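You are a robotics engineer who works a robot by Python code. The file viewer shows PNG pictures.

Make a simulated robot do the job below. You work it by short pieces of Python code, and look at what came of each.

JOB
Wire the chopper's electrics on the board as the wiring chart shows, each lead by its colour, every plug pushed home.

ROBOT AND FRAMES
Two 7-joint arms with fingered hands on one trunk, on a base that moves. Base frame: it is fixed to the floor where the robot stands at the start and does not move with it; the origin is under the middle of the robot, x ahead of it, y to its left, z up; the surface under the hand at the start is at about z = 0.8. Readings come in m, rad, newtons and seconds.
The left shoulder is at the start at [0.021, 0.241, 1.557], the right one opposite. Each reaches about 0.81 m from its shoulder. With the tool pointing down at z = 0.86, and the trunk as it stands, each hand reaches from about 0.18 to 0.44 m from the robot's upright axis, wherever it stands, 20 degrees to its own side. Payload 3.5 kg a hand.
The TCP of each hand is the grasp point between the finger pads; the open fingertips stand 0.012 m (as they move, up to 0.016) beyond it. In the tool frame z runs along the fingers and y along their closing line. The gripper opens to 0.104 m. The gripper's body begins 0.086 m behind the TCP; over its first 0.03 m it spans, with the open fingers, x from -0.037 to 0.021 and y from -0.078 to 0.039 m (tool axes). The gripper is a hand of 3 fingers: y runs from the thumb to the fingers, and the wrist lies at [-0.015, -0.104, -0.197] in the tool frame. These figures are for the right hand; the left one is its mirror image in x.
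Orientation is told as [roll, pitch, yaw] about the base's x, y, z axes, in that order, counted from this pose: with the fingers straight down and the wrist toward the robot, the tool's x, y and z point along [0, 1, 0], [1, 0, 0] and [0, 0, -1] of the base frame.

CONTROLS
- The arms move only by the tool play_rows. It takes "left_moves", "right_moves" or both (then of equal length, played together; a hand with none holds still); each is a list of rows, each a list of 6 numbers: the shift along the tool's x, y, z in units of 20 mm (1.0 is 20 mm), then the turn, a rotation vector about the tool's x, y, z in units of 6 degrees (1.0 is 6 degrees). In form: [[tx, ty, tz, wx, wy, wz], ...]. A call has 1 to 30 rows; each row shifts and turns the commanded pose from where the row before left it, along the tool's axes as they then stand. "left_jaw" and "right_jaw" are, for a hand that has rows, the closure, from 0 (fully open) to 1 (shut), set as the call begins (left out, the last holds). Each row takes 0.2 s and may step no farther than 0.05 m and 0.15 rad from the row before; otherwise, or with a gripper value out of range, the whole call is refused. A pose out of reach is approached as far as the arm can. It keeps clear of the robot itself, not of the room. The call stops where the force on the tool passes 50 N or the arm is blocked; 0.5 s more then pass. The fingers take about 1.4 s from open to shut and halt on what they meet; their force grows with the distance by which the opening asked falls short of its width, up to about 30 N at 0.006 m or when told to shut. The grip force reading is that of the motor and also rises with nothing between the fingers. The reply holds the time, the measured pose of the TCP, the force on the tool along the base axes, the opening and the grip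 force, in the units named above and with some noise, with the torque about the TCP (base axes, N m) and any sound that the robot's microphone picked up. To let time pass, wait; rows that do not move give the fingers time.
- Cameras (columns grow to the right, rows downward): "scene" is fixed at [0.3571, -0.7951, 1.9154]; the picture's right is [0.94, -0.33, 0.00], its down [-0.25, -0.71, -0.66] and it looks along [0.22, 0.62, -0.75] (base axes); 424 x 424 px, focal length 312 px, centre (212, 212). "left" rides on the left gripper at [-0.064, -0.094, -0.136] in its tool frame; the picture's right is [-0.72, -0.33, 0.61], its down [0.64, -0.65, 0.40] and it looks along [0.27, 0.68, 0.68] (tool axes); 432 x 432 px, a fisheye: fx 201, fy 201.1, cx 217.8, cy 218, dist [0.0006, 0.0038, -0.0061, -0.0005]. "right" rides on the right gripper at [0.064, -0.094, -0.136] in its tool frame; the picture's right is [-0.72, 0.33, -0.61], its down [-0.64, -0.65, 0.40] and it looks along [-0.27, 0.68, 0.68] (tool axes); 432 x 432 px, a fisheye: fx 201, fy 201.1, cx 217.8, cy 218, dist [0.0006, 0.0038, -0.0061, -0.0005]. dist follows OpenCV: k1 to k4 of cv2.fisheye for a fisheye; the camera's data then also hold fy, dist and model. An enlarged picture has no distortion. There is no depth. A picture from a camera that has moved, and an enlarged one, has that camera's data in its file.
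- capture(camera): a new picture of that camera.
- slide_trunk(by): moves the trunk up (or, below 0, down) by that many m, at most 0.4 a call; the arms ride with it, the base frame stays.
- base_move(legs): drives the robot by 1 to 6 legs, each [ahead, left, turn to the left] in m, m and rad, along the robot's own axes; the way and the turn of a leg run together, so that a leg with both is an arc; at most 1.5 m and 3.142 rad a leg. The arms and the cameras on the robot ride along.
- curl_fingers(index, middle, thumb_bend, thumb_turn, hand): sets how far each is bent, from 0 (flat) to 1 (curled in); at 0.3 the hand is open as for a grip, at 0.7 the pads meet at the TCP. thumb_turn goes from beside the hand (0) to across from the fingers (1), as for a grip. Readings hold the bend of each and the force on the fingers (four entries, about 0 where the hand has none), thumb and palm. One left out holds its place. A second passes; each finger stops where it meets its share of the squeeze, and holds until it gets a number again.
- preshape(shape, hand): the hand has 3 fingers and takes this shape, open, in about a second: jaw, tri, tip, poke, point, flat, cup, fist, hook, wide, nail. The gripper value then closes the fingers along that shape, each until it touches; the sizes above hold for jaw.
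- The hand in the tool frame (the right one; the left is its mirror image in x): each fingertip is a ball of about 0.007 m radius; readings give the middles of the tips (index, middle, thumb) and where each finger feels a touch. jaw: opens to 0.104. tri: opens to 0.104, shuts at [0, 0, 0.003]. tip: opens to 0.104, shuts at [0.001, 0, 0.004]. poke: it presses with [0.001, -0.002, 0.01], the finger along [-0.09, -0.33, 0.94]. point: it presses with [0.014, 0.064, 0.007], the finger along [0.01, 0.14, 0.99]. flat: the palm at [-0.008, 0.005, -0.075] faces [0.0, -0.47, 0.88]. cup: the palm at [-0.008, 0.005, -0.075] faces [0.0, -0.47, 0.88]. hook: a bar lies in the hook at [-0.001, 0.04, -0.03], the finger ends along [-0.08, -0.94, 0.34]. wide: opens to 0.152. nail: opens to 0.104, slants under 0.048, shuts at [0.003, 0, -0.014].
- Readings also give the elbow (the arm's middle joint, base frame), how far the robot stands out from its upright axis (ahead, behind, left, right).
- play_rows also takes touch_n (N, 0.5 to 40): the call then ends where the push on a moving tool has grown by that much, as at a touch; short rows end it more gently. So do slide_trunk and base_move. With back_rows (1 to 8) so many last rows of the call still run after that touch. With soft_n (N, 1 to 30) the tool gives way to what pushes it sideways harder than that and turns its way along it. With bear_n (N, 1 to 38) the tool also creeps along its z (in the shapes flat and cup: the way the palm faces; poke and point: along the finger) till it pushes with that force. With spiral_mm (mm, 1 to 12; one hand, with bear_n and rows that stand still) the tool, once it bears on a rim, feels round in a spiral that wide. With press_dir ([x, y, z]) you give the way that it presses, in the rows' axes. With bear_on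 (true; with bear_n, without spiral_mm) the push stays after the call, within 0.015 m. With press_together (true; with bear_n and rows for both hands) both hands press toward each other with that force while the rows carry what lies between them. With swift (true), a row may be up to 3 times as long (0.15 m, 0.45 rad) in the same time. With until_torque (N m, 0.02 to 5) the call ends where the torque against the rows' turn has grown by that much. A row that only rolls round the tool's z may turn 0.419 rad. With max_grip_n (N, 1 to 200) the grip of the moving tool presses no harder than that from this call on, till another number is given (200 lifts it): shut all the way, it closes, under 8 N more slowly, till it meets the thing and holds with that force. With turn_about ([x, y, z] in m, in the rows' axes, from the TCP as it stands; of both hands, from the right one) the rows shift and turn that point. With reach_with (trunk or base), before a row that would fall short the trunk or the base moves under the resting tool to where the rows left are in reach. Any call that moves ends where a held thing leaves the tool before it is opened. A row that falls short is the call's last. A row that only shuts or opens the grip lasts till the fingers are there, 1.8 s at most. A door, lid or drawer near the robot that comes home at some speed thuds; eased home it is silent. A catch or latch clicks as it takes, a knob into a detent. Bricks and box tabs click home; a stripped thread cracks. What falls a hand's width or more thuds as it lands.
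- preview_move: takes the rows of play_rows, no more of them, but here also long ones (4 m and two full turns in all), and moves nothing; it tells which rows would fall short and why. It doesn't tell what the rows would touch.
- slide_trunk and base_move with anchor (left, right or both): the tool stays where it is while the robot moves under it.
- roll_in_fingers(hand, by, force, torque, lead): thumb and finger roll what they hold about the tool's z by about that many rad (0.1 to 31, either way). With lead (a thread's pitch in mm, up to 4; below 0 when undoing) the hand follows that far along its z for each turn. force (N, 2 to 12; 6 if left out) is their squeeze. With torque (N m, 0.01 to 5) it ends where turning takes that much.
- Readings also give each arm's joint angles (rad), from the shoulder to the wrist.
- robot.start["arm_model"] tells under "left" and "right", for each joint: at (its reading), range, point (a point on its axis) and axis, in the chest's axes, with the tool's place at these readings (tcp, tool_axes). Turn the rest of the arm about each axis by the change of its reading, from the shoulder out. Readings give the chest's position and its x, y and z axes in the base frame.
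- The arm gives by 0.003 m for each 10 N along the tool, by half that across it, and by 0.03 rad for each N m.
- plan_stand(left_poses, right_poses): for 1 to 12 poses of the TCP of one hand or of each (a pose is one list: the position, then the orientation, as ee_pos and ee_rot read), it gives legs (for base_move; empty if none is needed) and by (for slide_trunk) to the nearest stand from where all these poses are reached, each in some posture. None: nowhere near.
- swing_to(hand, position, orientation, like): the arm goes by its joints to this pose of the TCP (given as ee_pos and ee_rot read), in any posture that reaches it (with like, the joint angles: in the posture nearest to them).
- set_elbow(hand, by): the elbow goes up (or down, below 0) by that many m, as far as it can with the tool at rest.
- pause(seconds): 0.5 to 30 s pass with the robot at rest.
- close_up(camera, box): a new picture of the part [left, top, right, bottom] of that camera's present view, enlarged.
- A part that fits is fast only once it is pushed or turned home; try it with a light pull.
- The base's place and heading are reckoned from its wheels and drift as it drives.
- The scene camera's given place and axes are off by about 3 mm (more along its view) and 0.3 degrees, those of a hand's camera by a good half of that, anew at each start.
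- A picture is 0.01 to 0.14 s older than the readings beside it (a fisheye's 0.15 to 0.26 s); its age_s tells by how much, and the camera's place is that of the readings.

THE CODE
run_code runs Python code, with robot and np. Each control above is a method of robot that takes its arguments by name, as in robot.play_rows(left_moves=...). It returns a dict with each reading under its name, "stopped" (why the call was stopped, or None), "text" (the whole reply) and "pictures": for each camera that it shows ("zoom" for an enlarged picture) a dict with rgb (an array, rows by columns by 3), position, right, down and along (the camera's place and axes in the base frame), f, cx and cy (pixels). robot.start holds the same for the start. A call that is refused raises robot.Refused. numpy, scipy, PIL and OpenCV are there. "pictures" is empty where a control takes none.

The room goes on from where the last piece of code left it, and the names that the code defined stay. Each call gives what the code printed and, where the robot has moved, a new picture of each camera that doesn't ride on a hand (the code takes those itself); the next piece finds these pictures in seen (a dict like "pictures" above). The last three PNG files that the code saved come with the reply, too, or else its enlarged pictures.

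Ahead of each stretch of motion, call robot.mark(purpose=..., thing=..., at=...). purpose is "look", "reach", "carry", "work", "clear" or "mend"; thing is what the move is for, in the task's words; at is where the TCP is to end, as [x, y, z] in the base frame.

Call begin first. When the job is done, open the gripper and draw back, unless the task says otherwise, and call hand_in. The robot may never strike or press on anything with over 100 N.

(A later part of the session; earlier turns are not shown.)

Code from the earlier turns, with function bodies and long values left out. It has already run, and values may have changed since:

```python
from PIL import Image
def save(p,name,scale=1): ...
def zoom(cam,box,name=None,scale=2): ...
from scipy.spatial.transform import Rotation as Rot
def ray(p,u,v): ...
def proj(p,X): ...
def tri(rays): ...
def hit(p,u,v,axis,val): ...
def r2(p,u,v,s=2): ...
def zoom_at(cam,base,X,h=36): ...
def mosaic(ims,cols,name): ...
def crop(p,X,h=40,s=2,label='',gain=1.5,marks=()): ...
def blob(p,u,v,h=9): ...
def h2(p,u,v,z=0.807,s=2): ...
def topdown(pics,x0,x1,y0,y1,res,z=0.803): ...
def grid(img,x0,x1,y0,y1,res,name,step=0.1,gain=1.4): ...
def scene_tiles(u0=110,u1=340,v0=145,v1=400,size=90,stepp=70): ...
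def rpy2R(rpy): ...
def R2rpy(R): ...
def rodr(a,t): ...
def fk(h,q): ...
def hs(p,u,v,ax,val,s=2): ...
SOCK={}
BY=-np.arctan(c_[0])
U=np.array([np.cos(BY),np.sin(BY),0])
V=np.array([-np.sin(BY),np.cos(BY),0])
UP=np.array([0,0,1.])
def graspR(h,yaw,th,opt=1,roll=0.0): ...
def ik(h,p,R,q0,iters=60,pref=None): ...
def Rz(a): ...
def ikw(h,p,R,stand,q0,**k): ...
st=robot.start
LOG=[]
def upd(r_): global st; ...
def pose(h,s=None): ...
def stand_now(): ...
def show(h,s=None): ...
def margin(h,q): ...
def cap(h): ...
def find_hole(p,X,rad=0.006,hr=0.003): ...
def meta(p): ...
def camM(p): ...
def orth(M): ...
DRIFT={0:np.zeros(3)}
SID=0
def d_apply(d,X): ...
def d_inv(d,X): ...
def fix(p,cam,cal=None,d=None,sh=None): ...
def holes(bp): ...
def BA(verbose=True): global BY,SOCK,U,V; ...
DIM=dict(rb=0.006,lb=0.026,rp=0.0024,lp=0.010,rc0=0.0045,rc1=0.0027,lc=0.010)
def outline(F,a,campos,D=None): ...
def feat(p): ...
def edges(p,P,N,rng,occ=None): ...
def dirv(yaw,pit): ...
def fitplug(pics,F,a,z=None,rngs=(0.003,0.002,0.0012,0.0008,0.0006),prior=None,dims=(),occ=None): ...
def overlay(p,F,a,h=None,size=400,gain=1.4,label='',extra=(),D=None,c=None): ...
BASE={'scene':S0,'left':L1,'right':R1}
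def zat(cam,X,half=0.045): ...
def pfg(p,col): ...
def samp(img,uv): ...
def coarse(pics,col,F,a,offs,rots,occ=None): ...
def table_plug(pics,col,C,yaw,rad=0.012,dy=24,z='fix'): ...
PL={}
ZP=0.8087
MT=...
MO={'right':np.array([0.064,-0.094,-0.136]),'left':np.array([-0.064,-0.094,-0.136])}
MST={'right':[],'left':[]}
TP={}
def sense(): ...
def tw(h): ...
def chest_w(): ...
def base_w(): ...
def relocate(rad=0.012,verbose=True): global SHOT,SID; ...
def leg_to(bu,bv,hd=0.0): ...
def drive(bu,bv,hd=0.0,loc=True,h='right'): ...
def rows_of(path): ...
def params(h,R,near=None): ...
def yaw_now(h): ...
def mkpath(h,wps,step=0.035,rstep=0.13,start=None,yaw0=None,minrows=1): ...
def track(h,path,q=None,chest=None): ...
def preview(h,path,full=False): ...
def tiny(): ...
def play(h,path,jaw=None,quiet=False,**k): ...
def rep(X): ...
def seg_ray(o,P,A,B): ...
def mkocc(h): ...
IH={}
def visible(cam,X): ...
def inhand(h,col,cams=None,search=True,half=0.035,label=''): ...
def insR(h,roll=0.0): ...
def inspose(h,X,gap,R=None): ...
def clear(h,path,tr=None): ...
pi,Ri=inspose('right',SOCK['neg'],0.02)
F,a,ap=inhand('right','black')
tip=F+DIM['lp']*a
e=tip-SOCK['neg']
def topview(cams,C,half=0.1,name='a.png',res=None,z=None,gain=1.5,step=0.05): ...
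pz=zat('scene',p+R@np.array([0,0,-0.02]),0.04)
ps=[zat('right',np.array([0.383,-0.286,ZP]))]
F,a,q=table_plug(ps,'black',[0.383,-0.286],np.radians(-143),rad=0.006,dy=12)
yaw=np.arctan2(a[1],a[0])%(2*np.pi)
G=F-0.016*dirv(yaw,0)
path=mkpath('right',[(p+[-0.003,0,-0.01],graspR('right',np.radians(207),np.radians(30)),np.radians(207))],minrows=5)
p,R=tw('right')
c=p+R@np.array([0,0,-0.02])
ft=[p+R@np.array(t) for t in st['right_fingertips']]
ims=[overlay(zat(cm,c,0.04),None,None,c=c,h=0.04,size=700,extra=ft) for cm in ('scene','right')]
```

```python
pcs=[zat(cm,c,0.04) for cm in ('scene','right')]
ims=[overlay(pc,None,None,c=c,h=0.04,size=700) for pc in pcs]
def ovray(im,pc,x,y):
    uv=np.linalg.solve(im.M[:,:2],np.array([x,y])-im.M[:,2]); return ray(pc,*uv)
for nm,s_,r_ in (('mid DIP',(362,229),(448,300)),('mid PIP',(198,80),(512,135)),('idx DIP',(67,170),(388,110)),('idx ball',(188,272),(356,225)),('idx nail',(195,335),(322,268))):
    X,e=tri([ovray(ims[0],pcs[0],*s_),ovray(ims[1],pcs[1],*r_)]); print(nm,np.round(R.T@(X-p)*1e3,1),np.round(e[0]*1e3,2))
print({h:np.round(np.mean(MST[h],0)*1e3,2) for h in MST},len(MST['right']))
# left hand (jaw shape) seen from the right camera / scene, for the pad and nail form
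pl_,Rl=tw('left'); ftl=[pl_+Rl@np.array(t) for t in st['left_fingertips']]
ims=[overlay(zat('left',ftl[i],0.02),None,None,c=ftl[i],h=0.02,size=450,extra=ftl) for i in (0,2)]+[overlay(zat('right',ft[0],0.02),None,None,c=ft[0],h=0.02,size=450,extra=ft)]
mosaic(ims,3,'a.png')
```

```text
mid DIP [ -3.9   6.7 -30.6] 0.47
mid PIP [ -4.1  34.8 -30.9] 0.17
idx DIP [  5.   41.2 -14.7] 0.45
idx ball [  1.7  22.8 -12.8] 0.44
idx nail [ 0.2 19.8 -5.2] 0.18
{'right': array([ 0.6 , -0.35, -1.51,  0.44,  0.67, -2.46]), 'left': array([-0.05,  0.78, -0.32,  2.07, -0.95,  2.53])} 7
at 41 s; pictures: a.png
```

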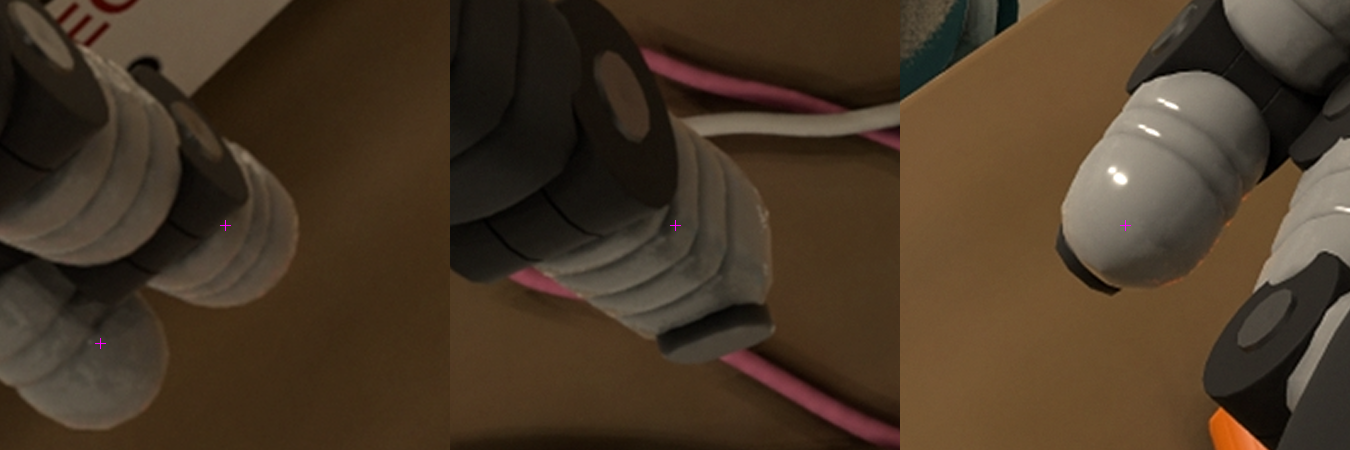

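```python
def remount():
    for h in MST:
        m=np.mean(MST[h],0); dR=Rot.from_rotvec(m[3:]).as_matrix()
        MO[h]=dR.T@(MO[h]-m[:3]); MT[h]=dR.T@MT[h]; MST[h]=[x-m for x in MST[h]]
        if h in IH: IH[h]=(dR.T@(IH[h][0]-m[:3]),dR.T@IH[h][1])
remount(); print(MO)
upd(robot.preshape(shape='tip',hand='right')); sense()
TH=np.radians(31); PIN=np.array([0,-0.0012,0.0035])
Rg=graspR('right',yaw,TH); pg=G+[0,0,0.001]-Rg@PIN
path=mkpath('right',[(pg+[0,0,0.02],Rg,yaw),(pg+[0,0,0.004],Rg,yaw)],step=0.015,minrows=7)
play('right',path,jaw=0.72)
play('right',[tw('right')]+[(pg+[0,0,0.003-0.0007*i],Rg) for i in range(0,10)],touch_n=2.0); print(st['right_fingertips'])
p,R=tw('right'); print('tips z',[(p+R@np.array(t))[2] for t in st['right_fingertips']])
pr=zat('right',G,0.035)
mosaic([overlay(q_,F,a,h=0.035,size=600) for q_ in (pr,)],1,'a.png')
```

```text
{'right': array([ 0.0637, -0.0936, -0.1344]), 'left': array([-0.0643, -0.0949, -0.1354])}
t 44.0 stopped None | pos [ 0.386  -0.2827  0.8165] rot [ 0.539 -0.003  2.218] F [0.5, -0.4, -0.3] w 0.0267 grip 0.1 [0.1, 0.1, 0.1, 0.0, 0.1, 0.0]
   right joints allow a turn about the tool's z of: [2.618, -1.92]
   err mm [-0.9  0.4  0. ] deg [ 0.27 -0.05  0.22] q [0.637, 0.688, -1.127, 1.379, 1.573, -1.658, -1.419]
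t 45.9 stopped stopped in row 7 (right hand): the force on the tool changed by as much as was asked; the commanded pose now lies on the row's line, as far along as the tool got | pos [ 0.3895 -0.2819  0.8124] rot [0.547 0.002 2.211] F [-0.5, 0.8, 0.8] w 0.0264 grip 0.1 [0.0, 0.0, 0.1, 0.0, 0.4, 0.1]
   right joints allow a turn about the tool's z of: [2.618, -1.92] / stopped in row 7 (right hand): the force on the tool changed by as much as was asked; the commanded pose now lies on the row's line, as far along as the tool got
   err mm [0.9 0.9 5.3] deg [-0.21  0.1  -0.26] q [0.641, 0.675, -1.129, 1.353, 1.567, -1.656, -1.421]
[[0.0001, 0.021, 0.0042], [-0.0093, -0.0041, -0.0472], [0.0, -0.0221, 0.0029]]
tips z [np.float64(0.8111610032361745), np.float64(0.8503029830163957), np.float64(0.8123037998412899)]
at 46 s; pictures: scene, a.png
```

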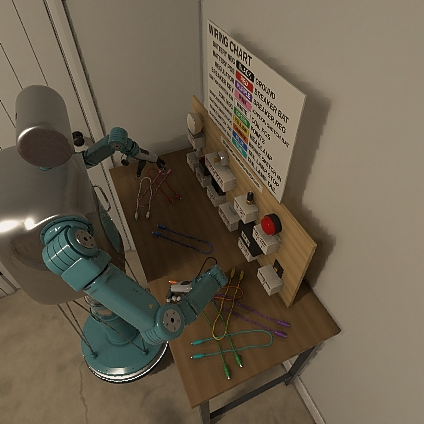

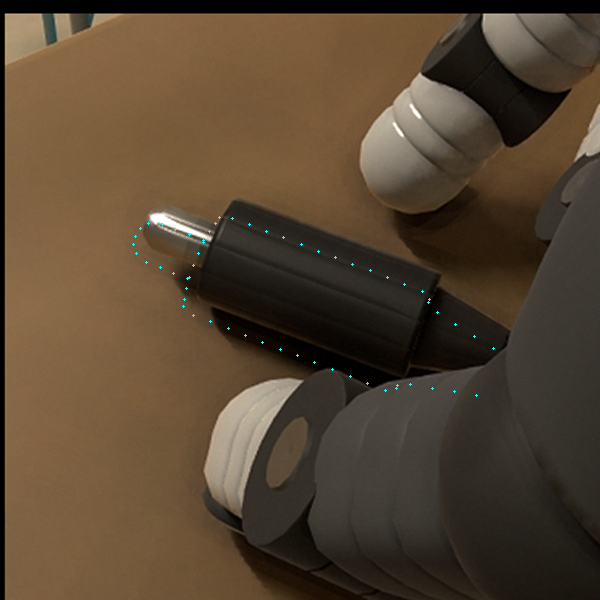

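```python
print(np.array([r_['left_ee_pos']+r_['left_ee_rot']+r_['robot x, y, heading']+r_['chest position'] for r_ in LOG[2:]]))
print(np.round(np.array(MST['left'])*1e3,1)); print(np.round(np.array(MST['right'])*1e3,1))
for i in range(4):
    upd(robot.pause(seconds=0.5)); sense(); print(st['right_ee_pos'],TP['right'][0],BASE['left']['position'],st['right_mean force'],st['right_finger forces'])
    pr=zat('right',G,0.035); print('  ',table_plug([pr],'black',(F-0.013*a)[:2],yaw,rad=0.004,dy=4)[0], np.round(np.array(proj(pr,pr['position']+pr['along']))))
```

```text
[[ 0.4456  0.2545  1.0048 -0.002   0.061   0.071   0.1225 -0.0491  0.071   0.1424 -0.0492  1.2999]
 [ 0.4454  0.2546  1.005  -0.002   0.061   0.071   0.123  -0.0493  0.071   0.1442 -0.0491  1.2994]
 [ 0.4453  0.2546  1.005  -0.002   0.061   0.071   0.123  -0.0493  0.071   0.1435 -0.0485  1.2991]
 [ 0.4454  0.2545  1.005  -0.002   0.061   0.071   0.123  -0.0493  0.071   0.1436 -0.0486  1.2991]
 [ 0.4456  0.255   1.0047 -0.004   0.061   0.071   0.123  -0.0492  0.071   0.1436 -0.0485  1.3008]
 [ 0.4454  0.2545  1.0051 -0.002   0.061   0.071   0.123  -0.0492  0.071   0.1433 -0.049   1.3008]
 [ 0.4455  0.2546  1.005  -0.002   0.061   0.071   0.123  -0.0493  0.071   0.1435 -0.049   1.3008]
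 [ 0.4454  0.2545  1.005  -0.002   0.061   0.071   0.123  -0.0493  0.071   0.1434 -0.049   1.3008]
 [ 0.4454  0.2545  1.005  -0.002   0.061   0.071   0.123  -0.0493  0.071   0.1434 -0.049   1.3008]
 [ 0.4454  0.2546  1.005  -0.002   0.061   0.071   0.123  -0.0493  0.071   0.1433 -0.049   1.3008]]
[[-0.3 -0.1 -0.3 -4.1 -0.3 -0.6]
 [ 0.1  0.   0.1  0.7  0.2  0.1]
 [ 0.   0.   0.1  0.7  0.4  0.1]
 [ 0.  -0.   0.1  0.8  0.3  0.1]
 [ 0.2  0.1  0.1  0.3 -1.3  0.1]
 [ 0.  -0.  -0.   0.8  0.3  0.1]
 [ 0.   0.   0.1  0.7  0.4  0.1]
 [ 0.  -0.   0.1  0.8  0.3  0.1]
 [-0.  -0.   0.1  0.8  0.2  0.1]
 [ 0.  -0.   0.1  0.8  0.3  0.1]]
[[-0.   0.3 -0.1 -1.7  0.6 -1.1]
 [ 0.1 -0.6  0.1 -0.1 -2.1  2.6]
 [-1.5  0.  -0.9  0.5  1.3 -1.6]
 [-0.2 -0.6  1.   3.4  0.9  0.5]
 [-0.5 -0.8 -0.1 -2.  -0.1 -3.1]
 [ 0.9  0.4  0.  -0.9 -1.2 -1.7]
 [ 1.2  1.4 -0.1  0.8  0.6  4.3]
 [ 1.   1.3  0.1  0.9  0.4  3.9]
 [ 1.3  0.2  1.  -0.2  1.5  0.9]
 [-1.1 -0.7  2.1  0.4  2.4 -0.4]]
[0.3895, -0.282, 0.8123] [ 0.3892 -0.2814  0.8148] [0.3636 0.1845 1.1461] [0.15, -0.09, 0.12] [0.0, 0.0, 0.0, 0.0, 0.0, 0.0]
   [ 0.372  -0.2917  0.8087] [281. -11.]
[0.3895, -0.2819, 0.8125] [ 0.3892 -0.2813  0.8149] [0.3636 0.1845 1.1461] [-0.32, 0.02, 0.41] [0.1, 0.1, 0.0, 0.0, 0.5, 0.0]
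   [ 0.3719 -0.2914  0.8087] [282. -11.]
[0.3896, -0.2819, 0.8124] [ 0.3893 -0.2813  0.8148] [0.3636 0.1845 1.1461] [0.03, -0.22, 0.55] [0.0, 0.1, 0.0, 0.0, 0.5, 0.0]
   [ 0.372  -0.2916  0.8087] [282. -11.]
[0.3895, -0.282, 0.8123] [ 0.3891 -0.2814  0.8147] [0.3636 0.1845 1.1461] [0.17, 0.06, -0.02] [0.0, 0.0, 0.0, 0.0, 0.0, 0.0]
   [ 0.3719 -0.2917  0.8087] [281. -11.]
at 48 s; pictures: scene, 272_zoom.png, 276_zoom.png, 280_zoom.png
```

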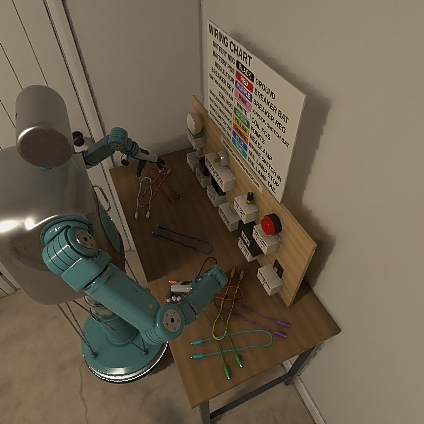

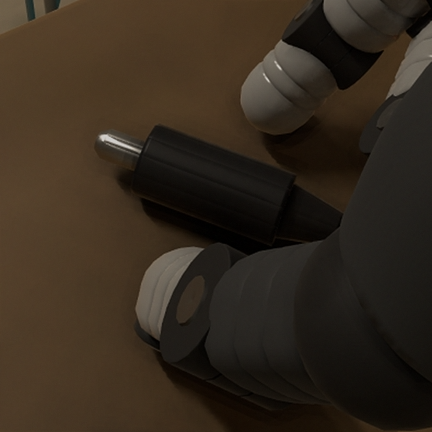

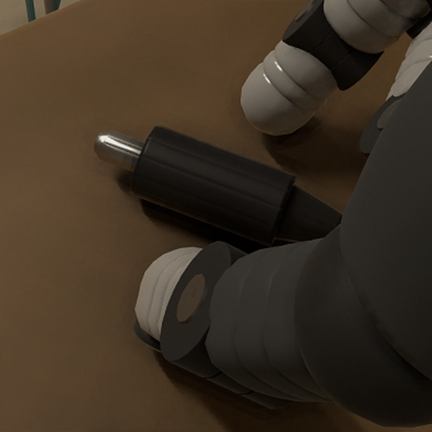

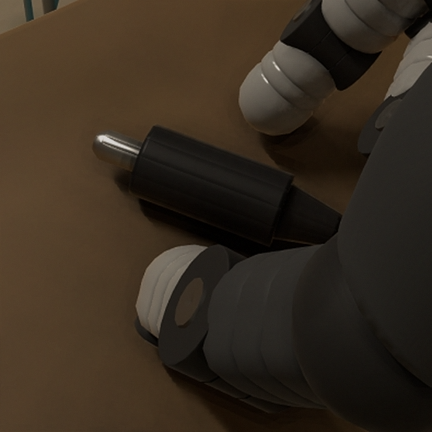

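```python
def repose(pic,h):
    """same picture, placed by the tool reading instead of the given camera place"""
    p,R=pose(h); M=R@MT[h]; q=dict(pic); q.update(position=p+R@MO[h],right=M[:,0],down=M[:,1],along=M[:,2]); return q
b=fix(BASE['right'],'right'); ims=[]
for nm,col in (('bk2','black'),('or1','orange'),('bl2','blue'),('gr1','green')):
    F0,a0=PL[nm]; print(nm,proj(b,F0))
    if not visible('right',F0): continue
    raw=zoom_at('right',b,F0-0.01*a0,45)
    for lab,pc in (('cam',fix(raw,'right')),('tool',fix(repose(raw,'right'),'right'))):
        F1,a1,q=table_plug([pc],col,(F0-0.013*a0)[:2],np.arctan2(a0[1],a0[0]),rad=0.006,dy=4); print('   ',lab,np.round((F1-F0)*1e3,1),q)
        ims.append(overlay(pc,F0,a0,label=nm+lab,size=300))
mosaic(ims,4,'a.png')
c,Rc=np.array(st['chest position']),orth(np.array(st['chest axes']).T)
for r_ in LOG[2:]:
    c,Rc=np.array(r_['chest position']),orth(np.array(r_['chest axes']).T); pp,RR,_,_=fk('right',r_['right_joint angles']); p,R=pose('right',r_)
    print(np.round(R.T@(p-(c+Rc@pp))*1e3,1),np.round(Rot.from_matrix((Rc@RR).T@R).as_rotvec()*1e3,1))
```

```text
bk2 [187.9262 309.7501]
    cam [-0.2  0.2  0.1] (0.68, [0.75])
    tool [ 0.6 -0.8  0.1] (0.67, [0.88])
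or1 [300.7273 224.3104]
    cam [-7.7 -5.3 -0.1] (0.0, [0.2])
    tool [-7.9 -5.5 -0.1] (0.0, [0.14])
bl2 [359.8437 179.4424]
    cam [-0.1  2.5 -0.3] (0.76, [0.92])
    tool [ 1.4 -6.9 -0.3] (0.67, [0.92])
gr1 [ 23.3428 434.009 ]
[ 1.9  0.7 -0.1] [-1.4  1.7 -1. ]
[-0.6  0.2  0.5] [-0.2 -1.1  2. ]
[-0.1  0.2 -1.9] [ 0.2 -0.7 -1.1]
[ 0.3  0.4 -0.9] [ 1.6  0.6 -1.4]
[-0.3 -0.9 -0.3] [-0.8 -1.4 -1.5]
[ 1.3 -0.7 -0.4] [-0.1 -0.1 -1.7]
[ 1.4  1.4 -0.4] [0.4 2.2 1.8]
[ 0.9  1.3 -0.4] [-0.4  0.8  2.9]
[ 0.6  1.  -0.1] [ 0.5 -0.7  1.4]
[-0.5  0.8 -0.1] [-0.6  2.3 -0.3]
[-0.4  0.8  0.1] [-0.6  2.3 -0.3]
[-0.4  0.9 -0. ] [-0.6  2.3 -0.3]
[-0.5  0.7 -0.1] [-0.6  2.3 -0.3]
[-0.5  0.7  0.1] [-0.6  2.3 -0.3]
at 48 s; pictures: a.png
```

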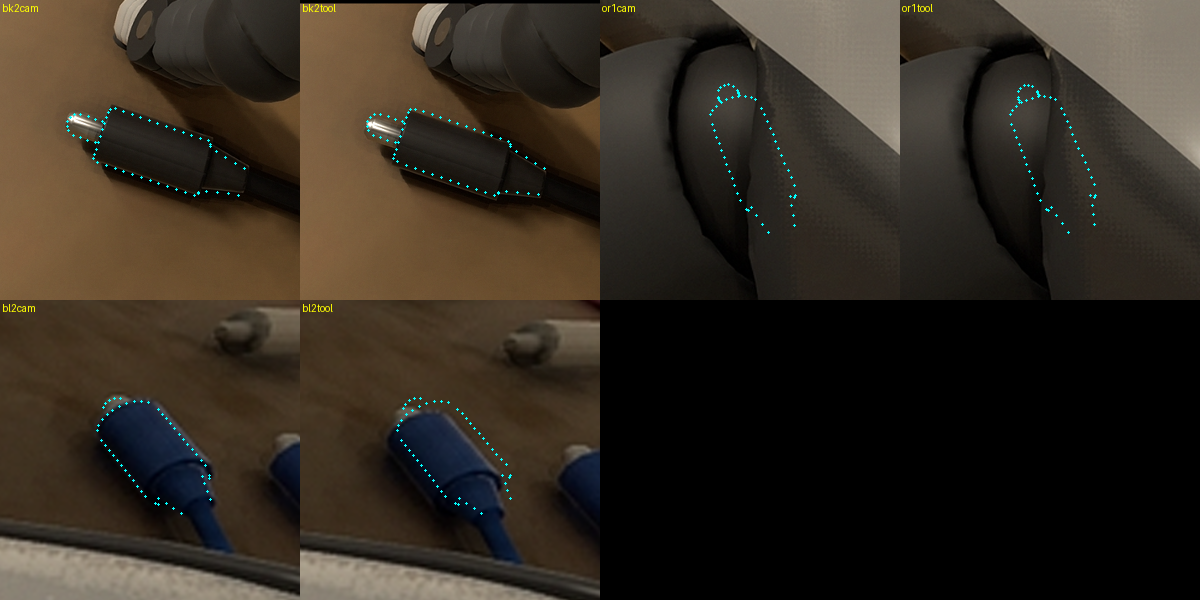

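```python
def tinfo(h):
    print('   tips',st[h+'_fingertips'][0],st[h+'_fingertips'][2],'touch',st.get(h+'_touch'),'forces',st[h+'_finger forces'],'mean',st.get(h+'_mean force'))
p,R=tw('right'); dn=[float(x) for x in R.T@(-UP)]
upd(robot.play_rows(right_moves=[[0]*6]*4,right_jaw=1.0,max_grip_n=5,bear_n=2.5,press_dir=dn)); sense(); show('right'); tinfo('right')
p,R=tw('right'); print('tips z',[(p+R@np.array(t))[2] for t in st['right_fingertips']])
F=np.array([0.372,-0.2917,0.8087]); IH['right']=(R.T@(F-p),R.T@a)
F,a,ap=inhand('right','black',cams=()); print(F)
mosaic([overlay(q_,F,a,h=0.03,size=600,label=c) for c,q_ in ap],1,'a.png')
```

```text
t 49.7 stopped None | pos [ 0.3898 -0.2819  0.8124] rot [0.547 0.002 2.211] F [0.1, 0.8, 3.4] w 0.0036 grip 5.5 [6.0, 0.0, 0.0, 0.0, 6.7, 0.0]
   right joints allow a turn about the tool's z of: [2.618, -1.92]
   tips [0.0016, 0.0083, 0.0054] [0.0003, -0.0113, 0.0033] touch [[-0.0001, 0.0051, 0.0065], None, [0.0004, -0.0069, 0.0043]] forces [6.0, 0.0, 0.0, 0.0, 6.7, 0.0] mean [0.01, -0.47, 2.36]
tips z [np.float64(0.8109815614954176), np.float64(0.8564959272014421), np.float64(0.8121338374497076)]
inhand ['right'] [0.47] tip(tool)mm [20.9 -2.9 17.2] own-only [20.9 -2.9 17.2] tilt 32.4 side -2.1 front 14.7
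[ 0.3753 -0.2943  0.811 ]
at 50 s; pictures: scene, a.png
```

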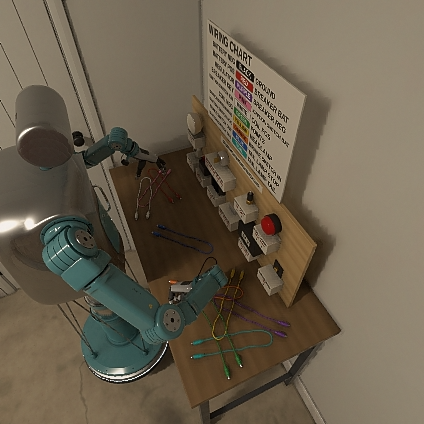

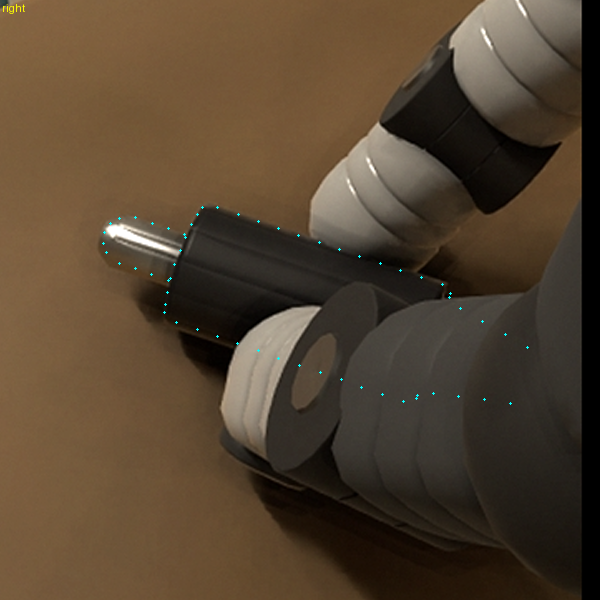

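```python
p,R=tw('right')
play('right',[(p+[0,0,0.004*i],R) for i in range(4)]); tinfo('right')
ims=[]
for i in range(3):
    if i: upd(robot.pause(seconds=1.5)); sense(); show('right'); tinfo('right')
    F,a,ap=inhand('right','black',cams=()); ims.append(overlay(ap[0][1],F,a,h=0.03,size=450))
mosaic(ims,3,'a.png')
```

```text
t 50.7 stopped None | pos [ 0.39   -0.2825  0.8228] rot [0.547 0.002 2.211] F [-0.3, -0.5, 1.1] w 0.0036 grip 4.8 [5.1, 0.0, 0.0, 0.0, 5.3, 0.0]
   right joints allow a turn about the tool's z of: [2.618, -1.92]
   err mm [-0.3 -0.8 -3.7] deg [-0.   -0.02  0.03] q [0.646, 0.693, -1.119, 1.396, 1.58, -1.67, -1.391]
   tips [0.0016, 0.0083, 0.0054] [0.0003, -0.0113, 0.0033] touch [[-0.0002, 0.0045, 0.0059], None, [0.0005, -0.0069, 0.0048]] forces [5.1, 0.0, 0.0, 0.0, 5.3, 0.0] mean None
inhand ['right'] [0.49] tip(tool)mm [21.  -4.1 16.2] own-only [21.  -4.1 16.2] tilt 31.4 side -3.0 front 14.4
t 52.2 stopped None | pos [ 0.39   -0.2825  0.8226] rot [0.547 0.002 2.211] F [-0.3, 1.1, 0.6] w 0.0037 grip 5.5 [5.2, 0.0, 0.0, 0.0, 5.4, 0.0]
   tips [0.0016, 0.0083, 0.0054] [0.0007, -0.0123, 0.0026] touch [[0.0001, 0.0054, 0.0067], None, [-0.0002, -0.0066, 0.0049]] forces [5.2, 0.0, 0.0, 0.0, 5.4, 0.0] mean [-0.01, 0.03, -0.16]
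inhand ['right'] [0.44] tip(tool)mm [23.7 -8.4  8.2] own-only [23.7 -8.4  8.2] tilt 9.8 side -14.7 front 14.8
t 53.7 stopped None | pos [ 0.39   -0.2825  0.8226] rot [0.547 0.002 2.211] F [-0.2, -0.4, -0.6] w 0.0037 grip 5.1 [5.1, 0.0, 0.0, 0.1, 5.3, 0.0]
   tips [0.0016, 0.0083, 0.0054] [0.0007, -0.0123, 0.0026] touch [[0.0, 0.0053, 0.0067], None, [0.0003, -0.0069, 0.0054]] forces [5.1, 0.0, 0.0, 0.1, 5.3, 0.0] mean [-0.01, -0.04, -0.25]
inhand ['right'] [0.48] tip(tool)mm [23.8 -7.9  8.9] own-only [23.8 -7.9  8.9] tilt 11.6 side -13.2 front 14.9
at 54 s; pictures: scene, a.png
```

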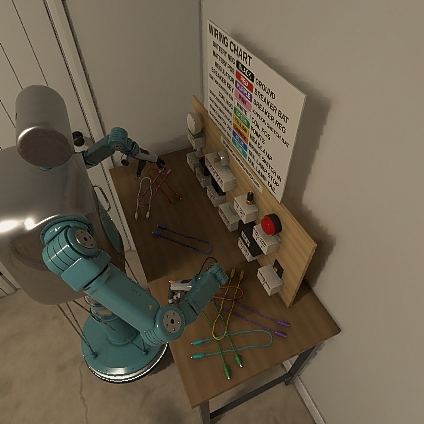

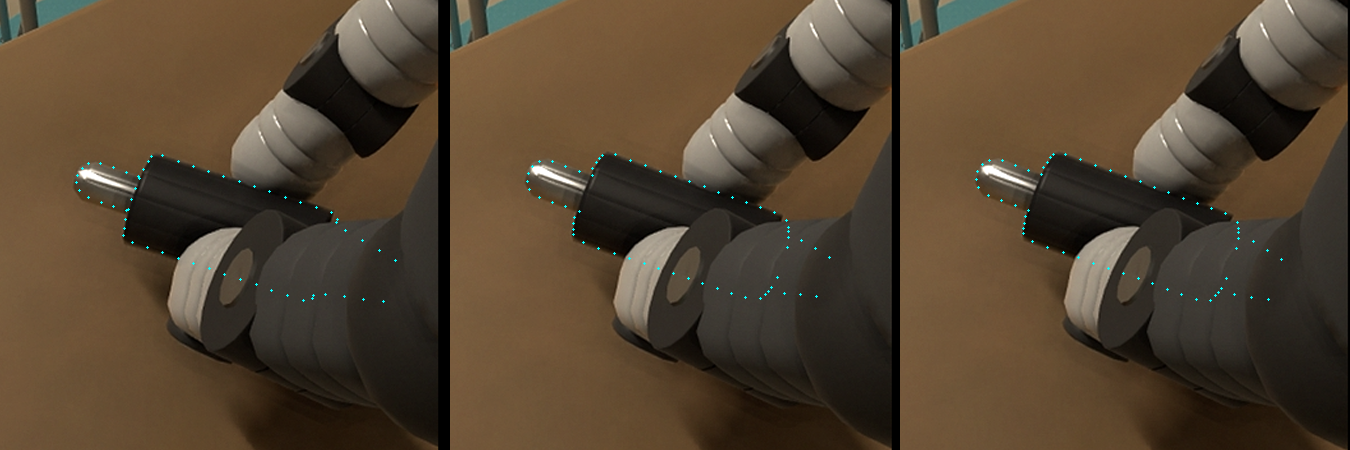

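```python
at=np.array([np.cos(TH),-0.04,np.sin(TH)]); at/=np.linalg.norm(at); IH['right']=(np.array([0.021,-0.0035,0.0165])-0.009*at,at)
p,R=tw('right'); pi,Ri=inspose('right',SOCK['neg'],0.025)
path=mkpath('right',[(p+[0.004,0.003,0.025],R,yaw),(np.array([0.46,-0.24,0.89]),graspR('right',np.radians(120),TH),np.radians(120)),(pi-0.06*U+[0,0,0.015],graspR('right',np.radians(20),TH),np.radians(20)),(pi,Ri,BY)],step=0.02)
clear('right',path); preview('right',path)
robot.mark(purpose='carry',thing='black lead to BATTERY NEG',at=rep(pi))
play('right',path); tinfo('right')
if not st['stopped']:
    F,a,ap=inhand('right','black')
    tip=F+DIM['lp']*a; e=tip-SOCK['neg']; print('tip-hole uvz',np.round([e@U*1e3,e@V*1e3,e[2]*1e3],1),'axis',np.degrees([a@V,a[2]]))
    mosaic([overlay(q_,F,a,h=0.04,size=450,label=c,c=tip,extra=[SOCK['neg']]) for c,q_ in ap],3,'a.png')
pz=zoom('scene',[150,200,320,370],'b.png')
```

```text
clear {'table': 0.024, 'board': 0.037, 'wall': 0.655, 'knob': 0.63} ik err 0.0000 margin 0.25 end q [ 0.4  -0.15 -0.4   1.29 -0.81 -1.53  2.19]
preview 33 rows: every row is in reach
right fingertips at the last pose, as now bent (base frame): [[0.668, -0.197, 0.863], [0.627, -0.187, 0.911], [0.666, -0.176, 0.865]]
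t 61.2 stopped stopped in row 8 (right hand): the held thing left the tool; the commanded pose is now the measured one | pos [ 0.6604 -0.1894  0.8692] rot [ 0.546  0.    -1.513] F [-0.3, -0.2, 0.6] w 0.0 grip 3.0 [0.0, 0.0, 0.1, 0.0, 0.0, 0.1]
   right joints allow a turn about the tool's z of: [1.396, -6.283] / stopped in row 8 (right hand): the held thing left the tool; the commanded pose is now the measured one
   err mm [-5.8  0.2  4.1] deg [ 0.   -0.19  1.18] q [0.433, -0.04, -0.557, 1.337, -0.658, -1.614, 2.26]
   tips [0.0014, 0.0055, 0.005] [0.0011, -0.0066, 0.0027] touch None forces [0.0, 0.0, 0.1, 0.0, 0.0, 0.1] mean None
at 61 s; pictures: scene, b.png
```

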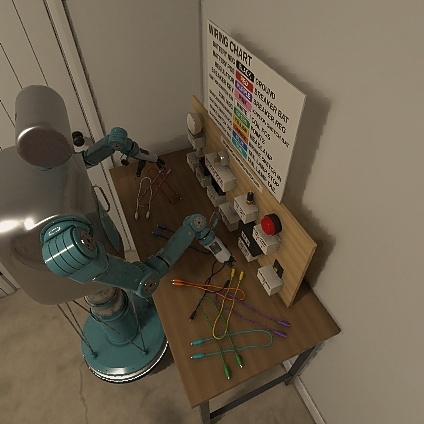

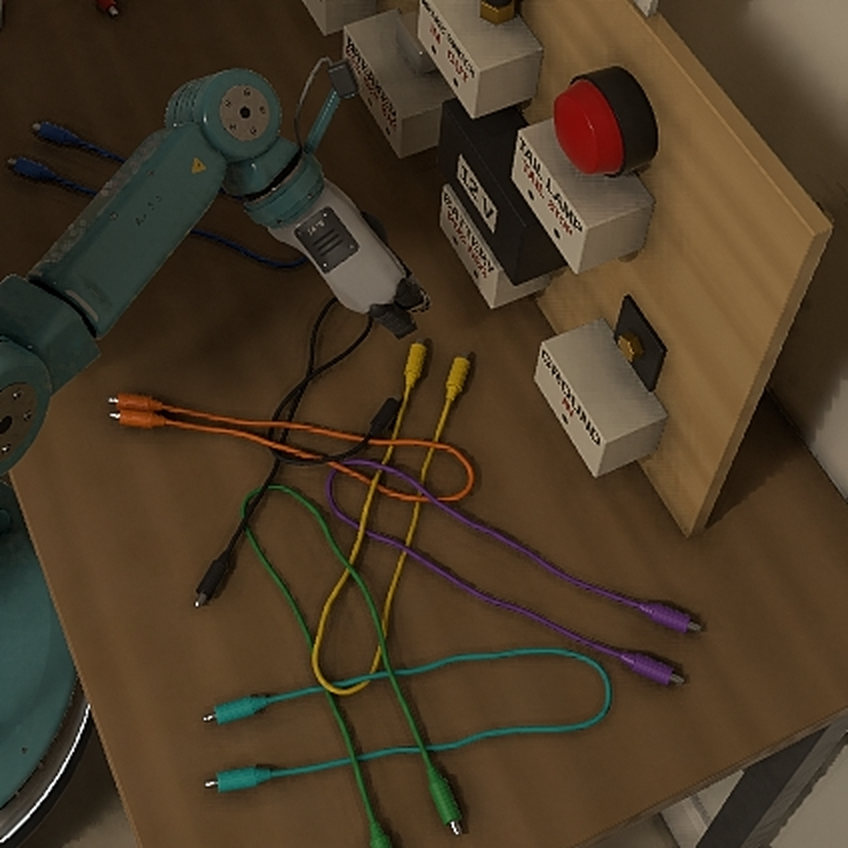

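```python
MO['right']=np.array([0.064,-0.094,-0.136]); MO['left']=np.array([-0.064,-0.094,-0.136])
MT={'right':orth(np.array([[-0.7194,0.3274,-0.6126],[-0.6412,-0.6521,0.4046],[-0.2670,0.6839,0.6790]]).T),
    'left':orth(np.array([[-0.7194,-0.3274,0.6126],[0.6412,-0.6521,0.4046],[0.2670,0.6839,0.6790]]).T)}
sense()
topview(['scene','right'],[0.56,-0.25],0.15)
p,R=tw('right'); c=p+R@np.array([0,0,-0.005]); ft=[p+R@np.array(t) for t in st['right_fingertips']]
ims=[overlay(zat(cm,c,0.03),None,None,c=c,h=0.025,size=500,extra=ft) for cm in ('scene','right','left')]
mosaic(ims,3,'b.png')
```

```text
at 61 s; pictures: a.png, b.png
```

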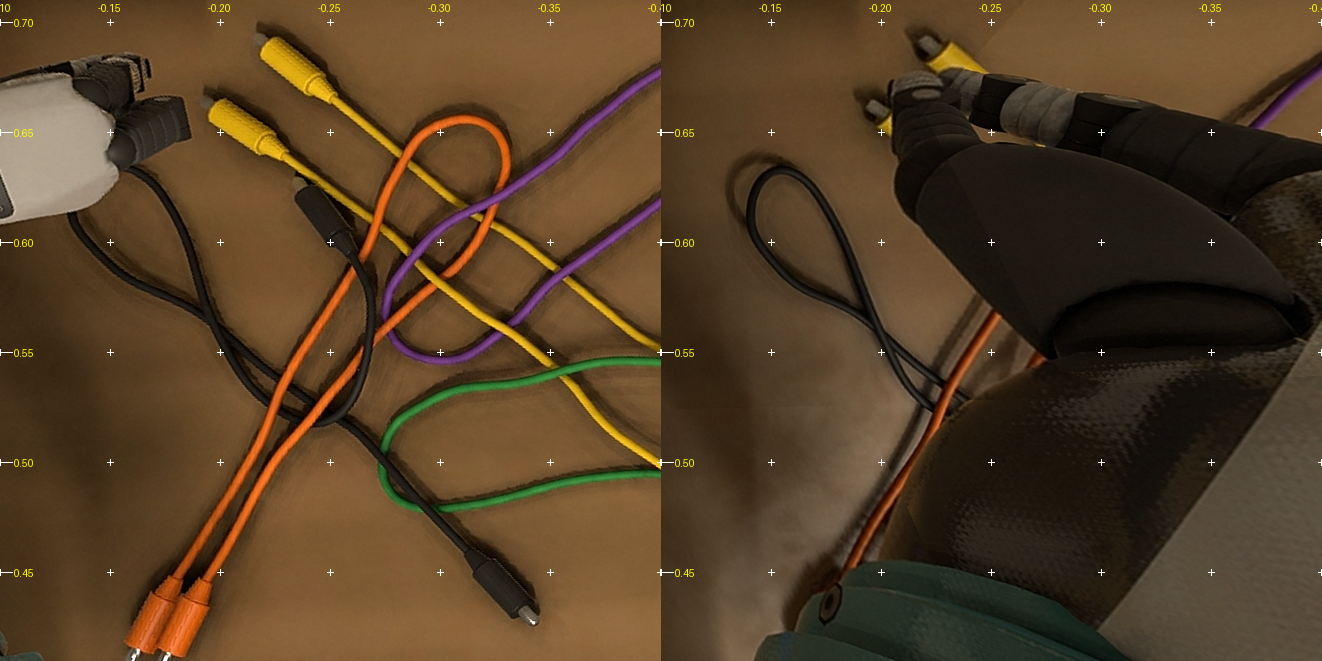

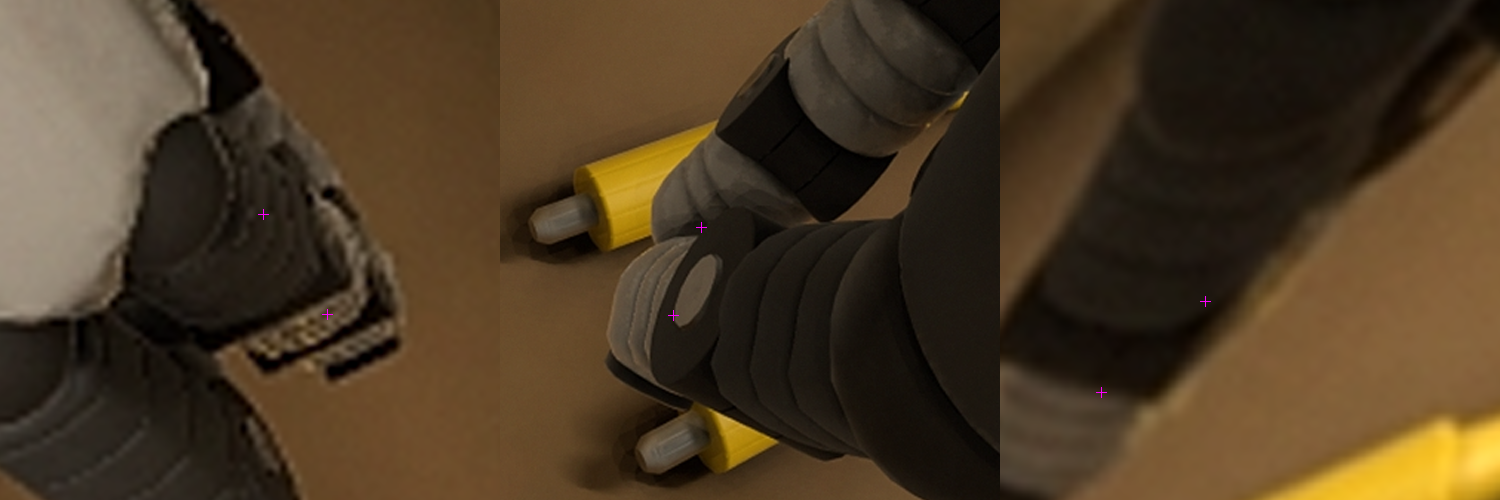

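```python
ps=[zat('scene',np.array([0.44,-0.33,ZP]))]
F,a,q=table_plug(ps,'black',[0.442,-0.329],np.radians(-138),rad=0.008,dy=12); print(F,a,q); PL['bk2']=(F,a)
yaw=np.arctan2(a[1],a[0])%(2*np.pi); G=F-0.018*dirv(yaw,0)
TH=np.radians(24); PINN=np.array([0.0022,-0.0008,-0.014])
Rg=graspR('right',yaw,TH); pg=G+[0,0,0.002]-Rg@PINN
p,R=tw('right')
path=mkpath('right',[(p-0.06*U+[0,0,0.025],graspR('right',np.radians(25),TH),np.radians(25)),(np.array([0.49,-0.28,0.89]),graspR('right',np.radians(140),TH),np.radians(140)),(pg+[0,0,0.03],Rg,yaw),(pg+[0,0,0.012],Rg,yaw)],rstep=0.14)
clear('right',path); preview('right',path)
robot.mark(purpose='mend',thing='black lead',at=rep(pg))
upd(robot.preshape(shape='nail',hand='right')); sense()
play('right',path,jaw=0.78); tinfo('right')
pr=zat('right',G,0.035)
F2,a2,q=table_plug([pr],'black',(F-0.013*a)[:2],yaw,rad=0.004,dy=4); print(F2-F,q)
mosaic([overlay(pr,F,a,h=0.035,size=600)],1,'a.png')
```

```text
[ 0.4334 -0.338   0.8087] [-0.7312 -0.6822  0.0009] (0.7, [0.75])
clear {'table': 0.013, 'board': 0.044, 'wall': 0.657, 'knob': 0.632} ik err 0.0000 margin 0.32 end q [ 0.88  0.71 -1.41  1.16  1.73 -1.56 -1.75]
preview 30 rows: every row is in reach
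right fingertips at the last pose, as now bent (base frame): [[0.441, -0.329, 0.807], [0.469, -0.314, 0.849], [0.451, -0.336, 0.807]]
t 68.8 stopped None | pos [ 0.4469 -0.3312  0.8114] rot [ 0.42  -0.003  2.327] F [-0.7, 0.2, -0.1] w 0.0228 grip 0.1 [0.1, 0.1, 0.1, 0.1, 0.0, 0.0]
   right joints allow a turn about the tool's z of: [3.84, -1.571]
   err mm [-0.3 -4.4  0.3] deg [-0.05  0.08  0.42] q [0.801, 0.693, -1.246, 1.152, 1.623, -1.646, -1.756]
   tips [0.0022, 0.0196, -0.0131] [0.002, -0.0191, -0.0154] touch None forces [0.1, 0.1, 0.1, 0.1, 0.0, 0.0] mean None
[-0.0001 -0.0041 -0.    ] (0.49, [0.61])
at 69 s; pictures: scene, a.png
```

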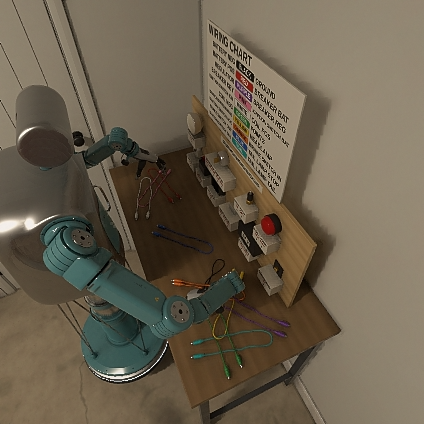

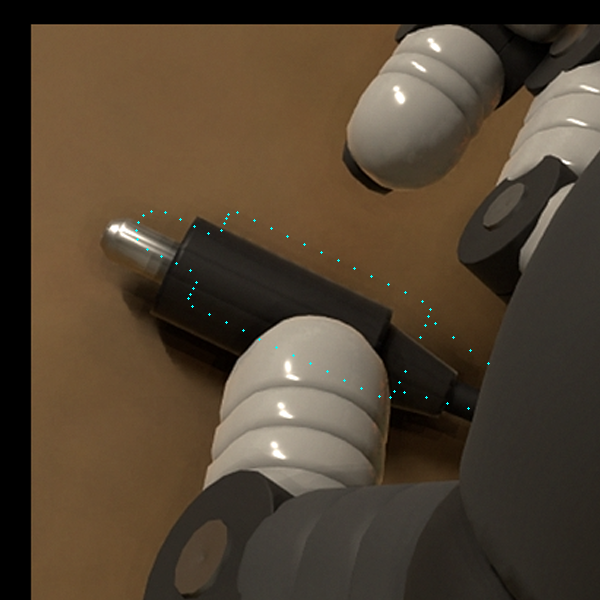

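```python
print(DRIFT, pg, tw('right')[0], d_apply(DRIFT[SID],pose('right')[0]), st['robot x, y, heading'],st['chest position'])
upd(robot.pause(seconds=0.5)); sense()
print(tw('right')[0], d_apply(DRIFT[SID],pose('right')[0]), st['robot x, y, heading'],st['chest position'])
pr=zat('right',G,0.035); psn=zat('scene',G)
F2,a2,q=table_plug([pr],'black',(F-0.013*a)[:2],yaw,rad=0.007,dy=8); print(F2-F,q)
ims=[overlay(pr,F,a,h=0.035,size=400),overlay(psn,F,a,h=0.035,size=400)]
for nm,col in (('gr1','green'),('bl2','blue')):
    F0,a0=PL[nm]
    if visible('right',F0):
        pc=zat('right',F0); ims.append(overlay(pc,F0,a0,size=400)); print(nm,table_plug([pc],col,(F0-0.013*a0)[:2],np.arctan2(a0[1],a0[0]),rad=0.006,dy=4)[0]-F0)
mosaic(ims,len(ims),'a.png')
```

```text
{0: array([0., 0., 0.]), 1: array([-0.0012, -0.0003, -0.0005])} [ 0.4433 -0.3277  0.797 ] [ 0.443  -0.332   0.8094] [ 0.4455 -0.3315  0.8114] [0.123, -0.0493, 0.071] [0.1427, -0.049, 1.3008]
[ 0.4456 -0.331   0.81  ] [ 0.4456 -0.3314  0.8117] [0.123, -0.0493, 0.071] [0.1425, -0.0489, 1.3009]
[ 0.0003 -0.001   0.    ] (0.51, [0.64])
bl2 [ 0.0015 -0.0033 -0.0003]
at 69 s; pictures: scene, a.png
```

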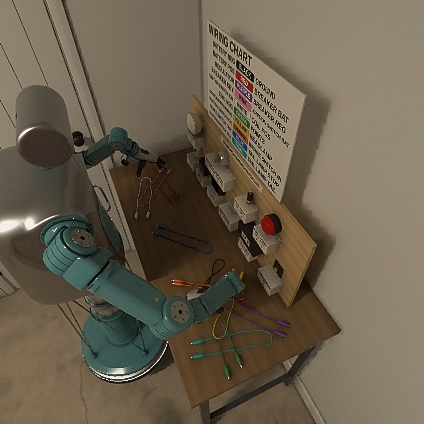

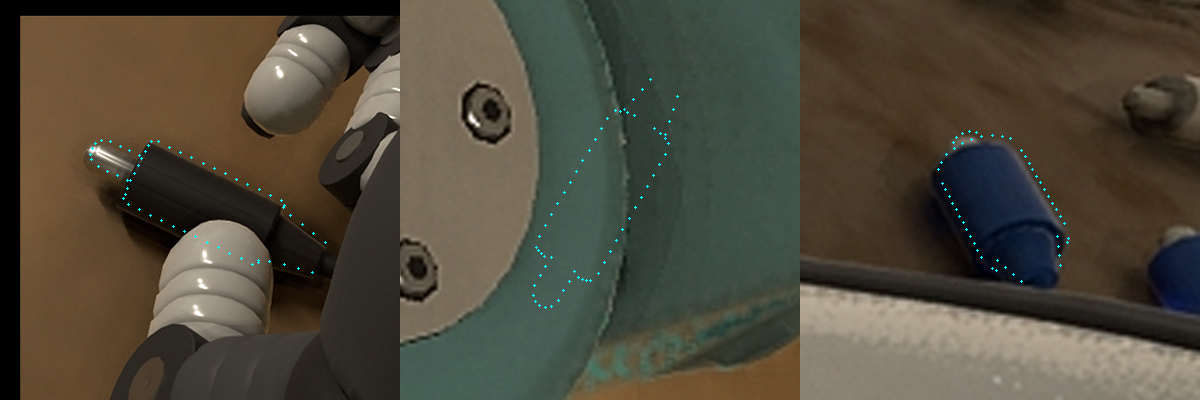

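```python
F,a=F2,a2; G=F-0.018*dirv(yaw,0); pg=G+[0,0,0.002]-Rg@PINN
p,R=tw('right')
path=mkpath('right',[(pg+[0,0,0.008],Rg,yaw),(pg+[0,0,0.003],Rg,yaw)],step=0.004)+[(pg+[0,0,0.003-0.0007*i],Rg) for i in range(1,8)]
play('right',path,touch_n=2.5); tinfo('right')
p,R=tw('right'); print('tips z',[(p+R@np.array(t))[2] for t in st['right_fingertips']]); dn=[float(x) for x in R.T@(-UP)]
im0=overlay(zat('right',G,0.035),F,a,h=0.03,size=450)
upd(robot.play_rows(right_moves=[[0]*6]*4,right_jaw=1.0,max_grip_n=5,bear_n=3,press_dir=dn)); sense(); show('right'); tinfo('right')
p,R=tw('right'); print('tips z',[(p+R@np.array(t))[2] for t in st['right_fingertips']])
IH['right']=(R.T@(F-p),R.T@a); print(IH['right'])
mosaic([im0,overlay(zat('right',G,0.035),F,a,h=0.03,size=450)],2,'a.png')
```

```text
t 71.6 stopped None | pos [ 0.4438 -0.3282  0.7947] rot [ 0.419 -0.001  2.321] F [-0.1, 0.5, -0.1] w 0.0228 grip 0.1 [0.0, 0.0, 0.0, 0.0, 0.0, 0.0]
   right joints allow a turn about the tool's z of: [3.84, -1.571]
   err mm [-0.6  0.8 -2.2] deg [-0.   -0.13 -0.3 ] q [0.782, 0.66, -1.248, 1.096, 1.609, -1.618, -1.778]
   tips [0.0022, 0.0196, -0.0131] [0.002, -0.0191, -0.0154] touch None forces [0.0, 0.0, 0.0, 0.0, 0.0, 0.0] mean None
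tips z [np.float64(0.8057291860430056), np.float64(0.8324393501157538), np.float64(0.807808889654736)]
t 73.8 stopped None | pos [ 0.4444 -0.3268  0.7941] rot [ 0.419 -0.003  2.321] F [-0.7, -1.0, 3.4] w 0.0074 grip 4.3 [7.5, 0.0, 0.0, 0.0, 5.9, 0.0]
   right joints allow a turn about the tool's z of: [3.84, -1.571]
   tips [0.0033, 0.0104, -0.0143] [0.0026, -0.0138, -0.015] touch [[0.0019, 0.0071, -0.0124], None, [0.002, -0.0083, -0.0136]] forces [7.5, 0.0, 0.0, 0.0, 5.9, 0.0] mean [-0.63, -0.89, 3.71]
tips z [np.float64(0.8068180856799799), np.float64(0.8405606905939508), np.float64(0.8071335420950991)]
(array([ 0.0206, -0.0029, -0.0087]), array([ 0.9116, -0.0012,  0.4111]))
at 74 s; pictures: scene, a.png
```

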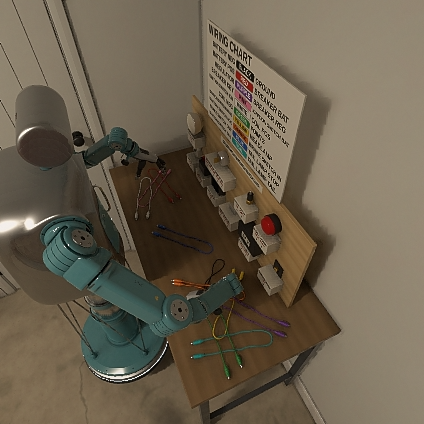

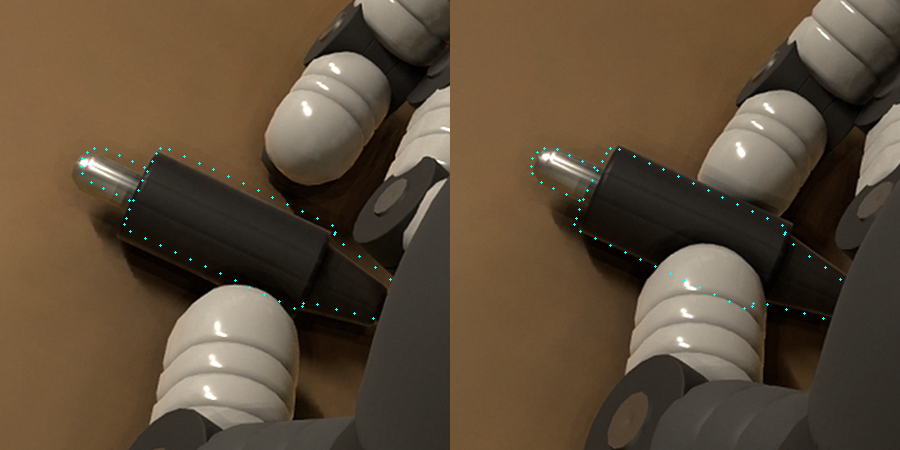

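```python
robot.mark(purpose='carry',thing='black lead to GROUND',at=rep(SOCK['ground']-0.04*U))
p,R=tw('right')
play('right',[(p+[0,0,0.008*i],R) for i in (0,1,2,3,4,4,4)]); tinfo('right')
p,R=tw('right'); Fw=p+R@IH['right'][0]; aw=R@IH['right'][1]
ims=[overlay(zat('right',Fw,0.035),Fw,aw,h=0.03,size=500)]
upd(robot.pause(seconds=3)); sense(); show('right'); tinfo('right')
p,R=tw('right'); Fw=p+R@IH['right'][0]; aw=R@IH['right'][1]
ims+=[overlay(zat(c,Fw,0.035),Fw,aw,h=0.03,size=500) for c in ('right','scene')]
mosaic(ims,3,'a.png')
```

```text
t 75.1 stopped None | pos [ 0.4444 -0.3258  0.8238] rot [ 0.419 -0.001  2.319] F [0.0, -0.3, -1.2] w 0.0071 grip 4.9 [4.6, 0.0, 0.1, 0.0, 4.3, 0.0]
   right joints allow a turn about the tool's z of: [3.142, -1.745]
   err mm [ 0.3 -0.7 -0.6] deg [-0.09 -0.08  0.09] q [0.798, 0.724, -1.223, 1.232, 1.63, -1.66, -1.698]
   tips [0.0028, 0.0098, -0.0137] [0.0026, -0.0138, -0.015] touch [[0.0035, 0.0049, -0.0129], None, [0.0022, -0.0075, -0.0131]] forces [4.6, 0.0, 0.1, 0.0, 4.3, 0.0] mean [-0.21, 0.05, -0.45]
t 78.1 stopped None | pos [ 0.4444 -0.3255  0.8237] rot [ 0.419 -0.001  2.321] F [0.0, 0.6, -1.4] w 0.0071 grip 5.0 [4.6, 0.0, 0.0, 0.0, 4.4, 0.0]
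   tips [0.0028, 0.0098, -0.0137] [0.0026, -0.0138, -0.015] touch [[0.0029, 0.0057, -0.0137], None, [0.0021, -0.0079, -0.0135]] forces [4.6, 0.0, 0.0, 0.0, 4.4, 0.0] mean [-0.01, -0.11, -0.06]
at 78 s; pictures: scene, a.png
```

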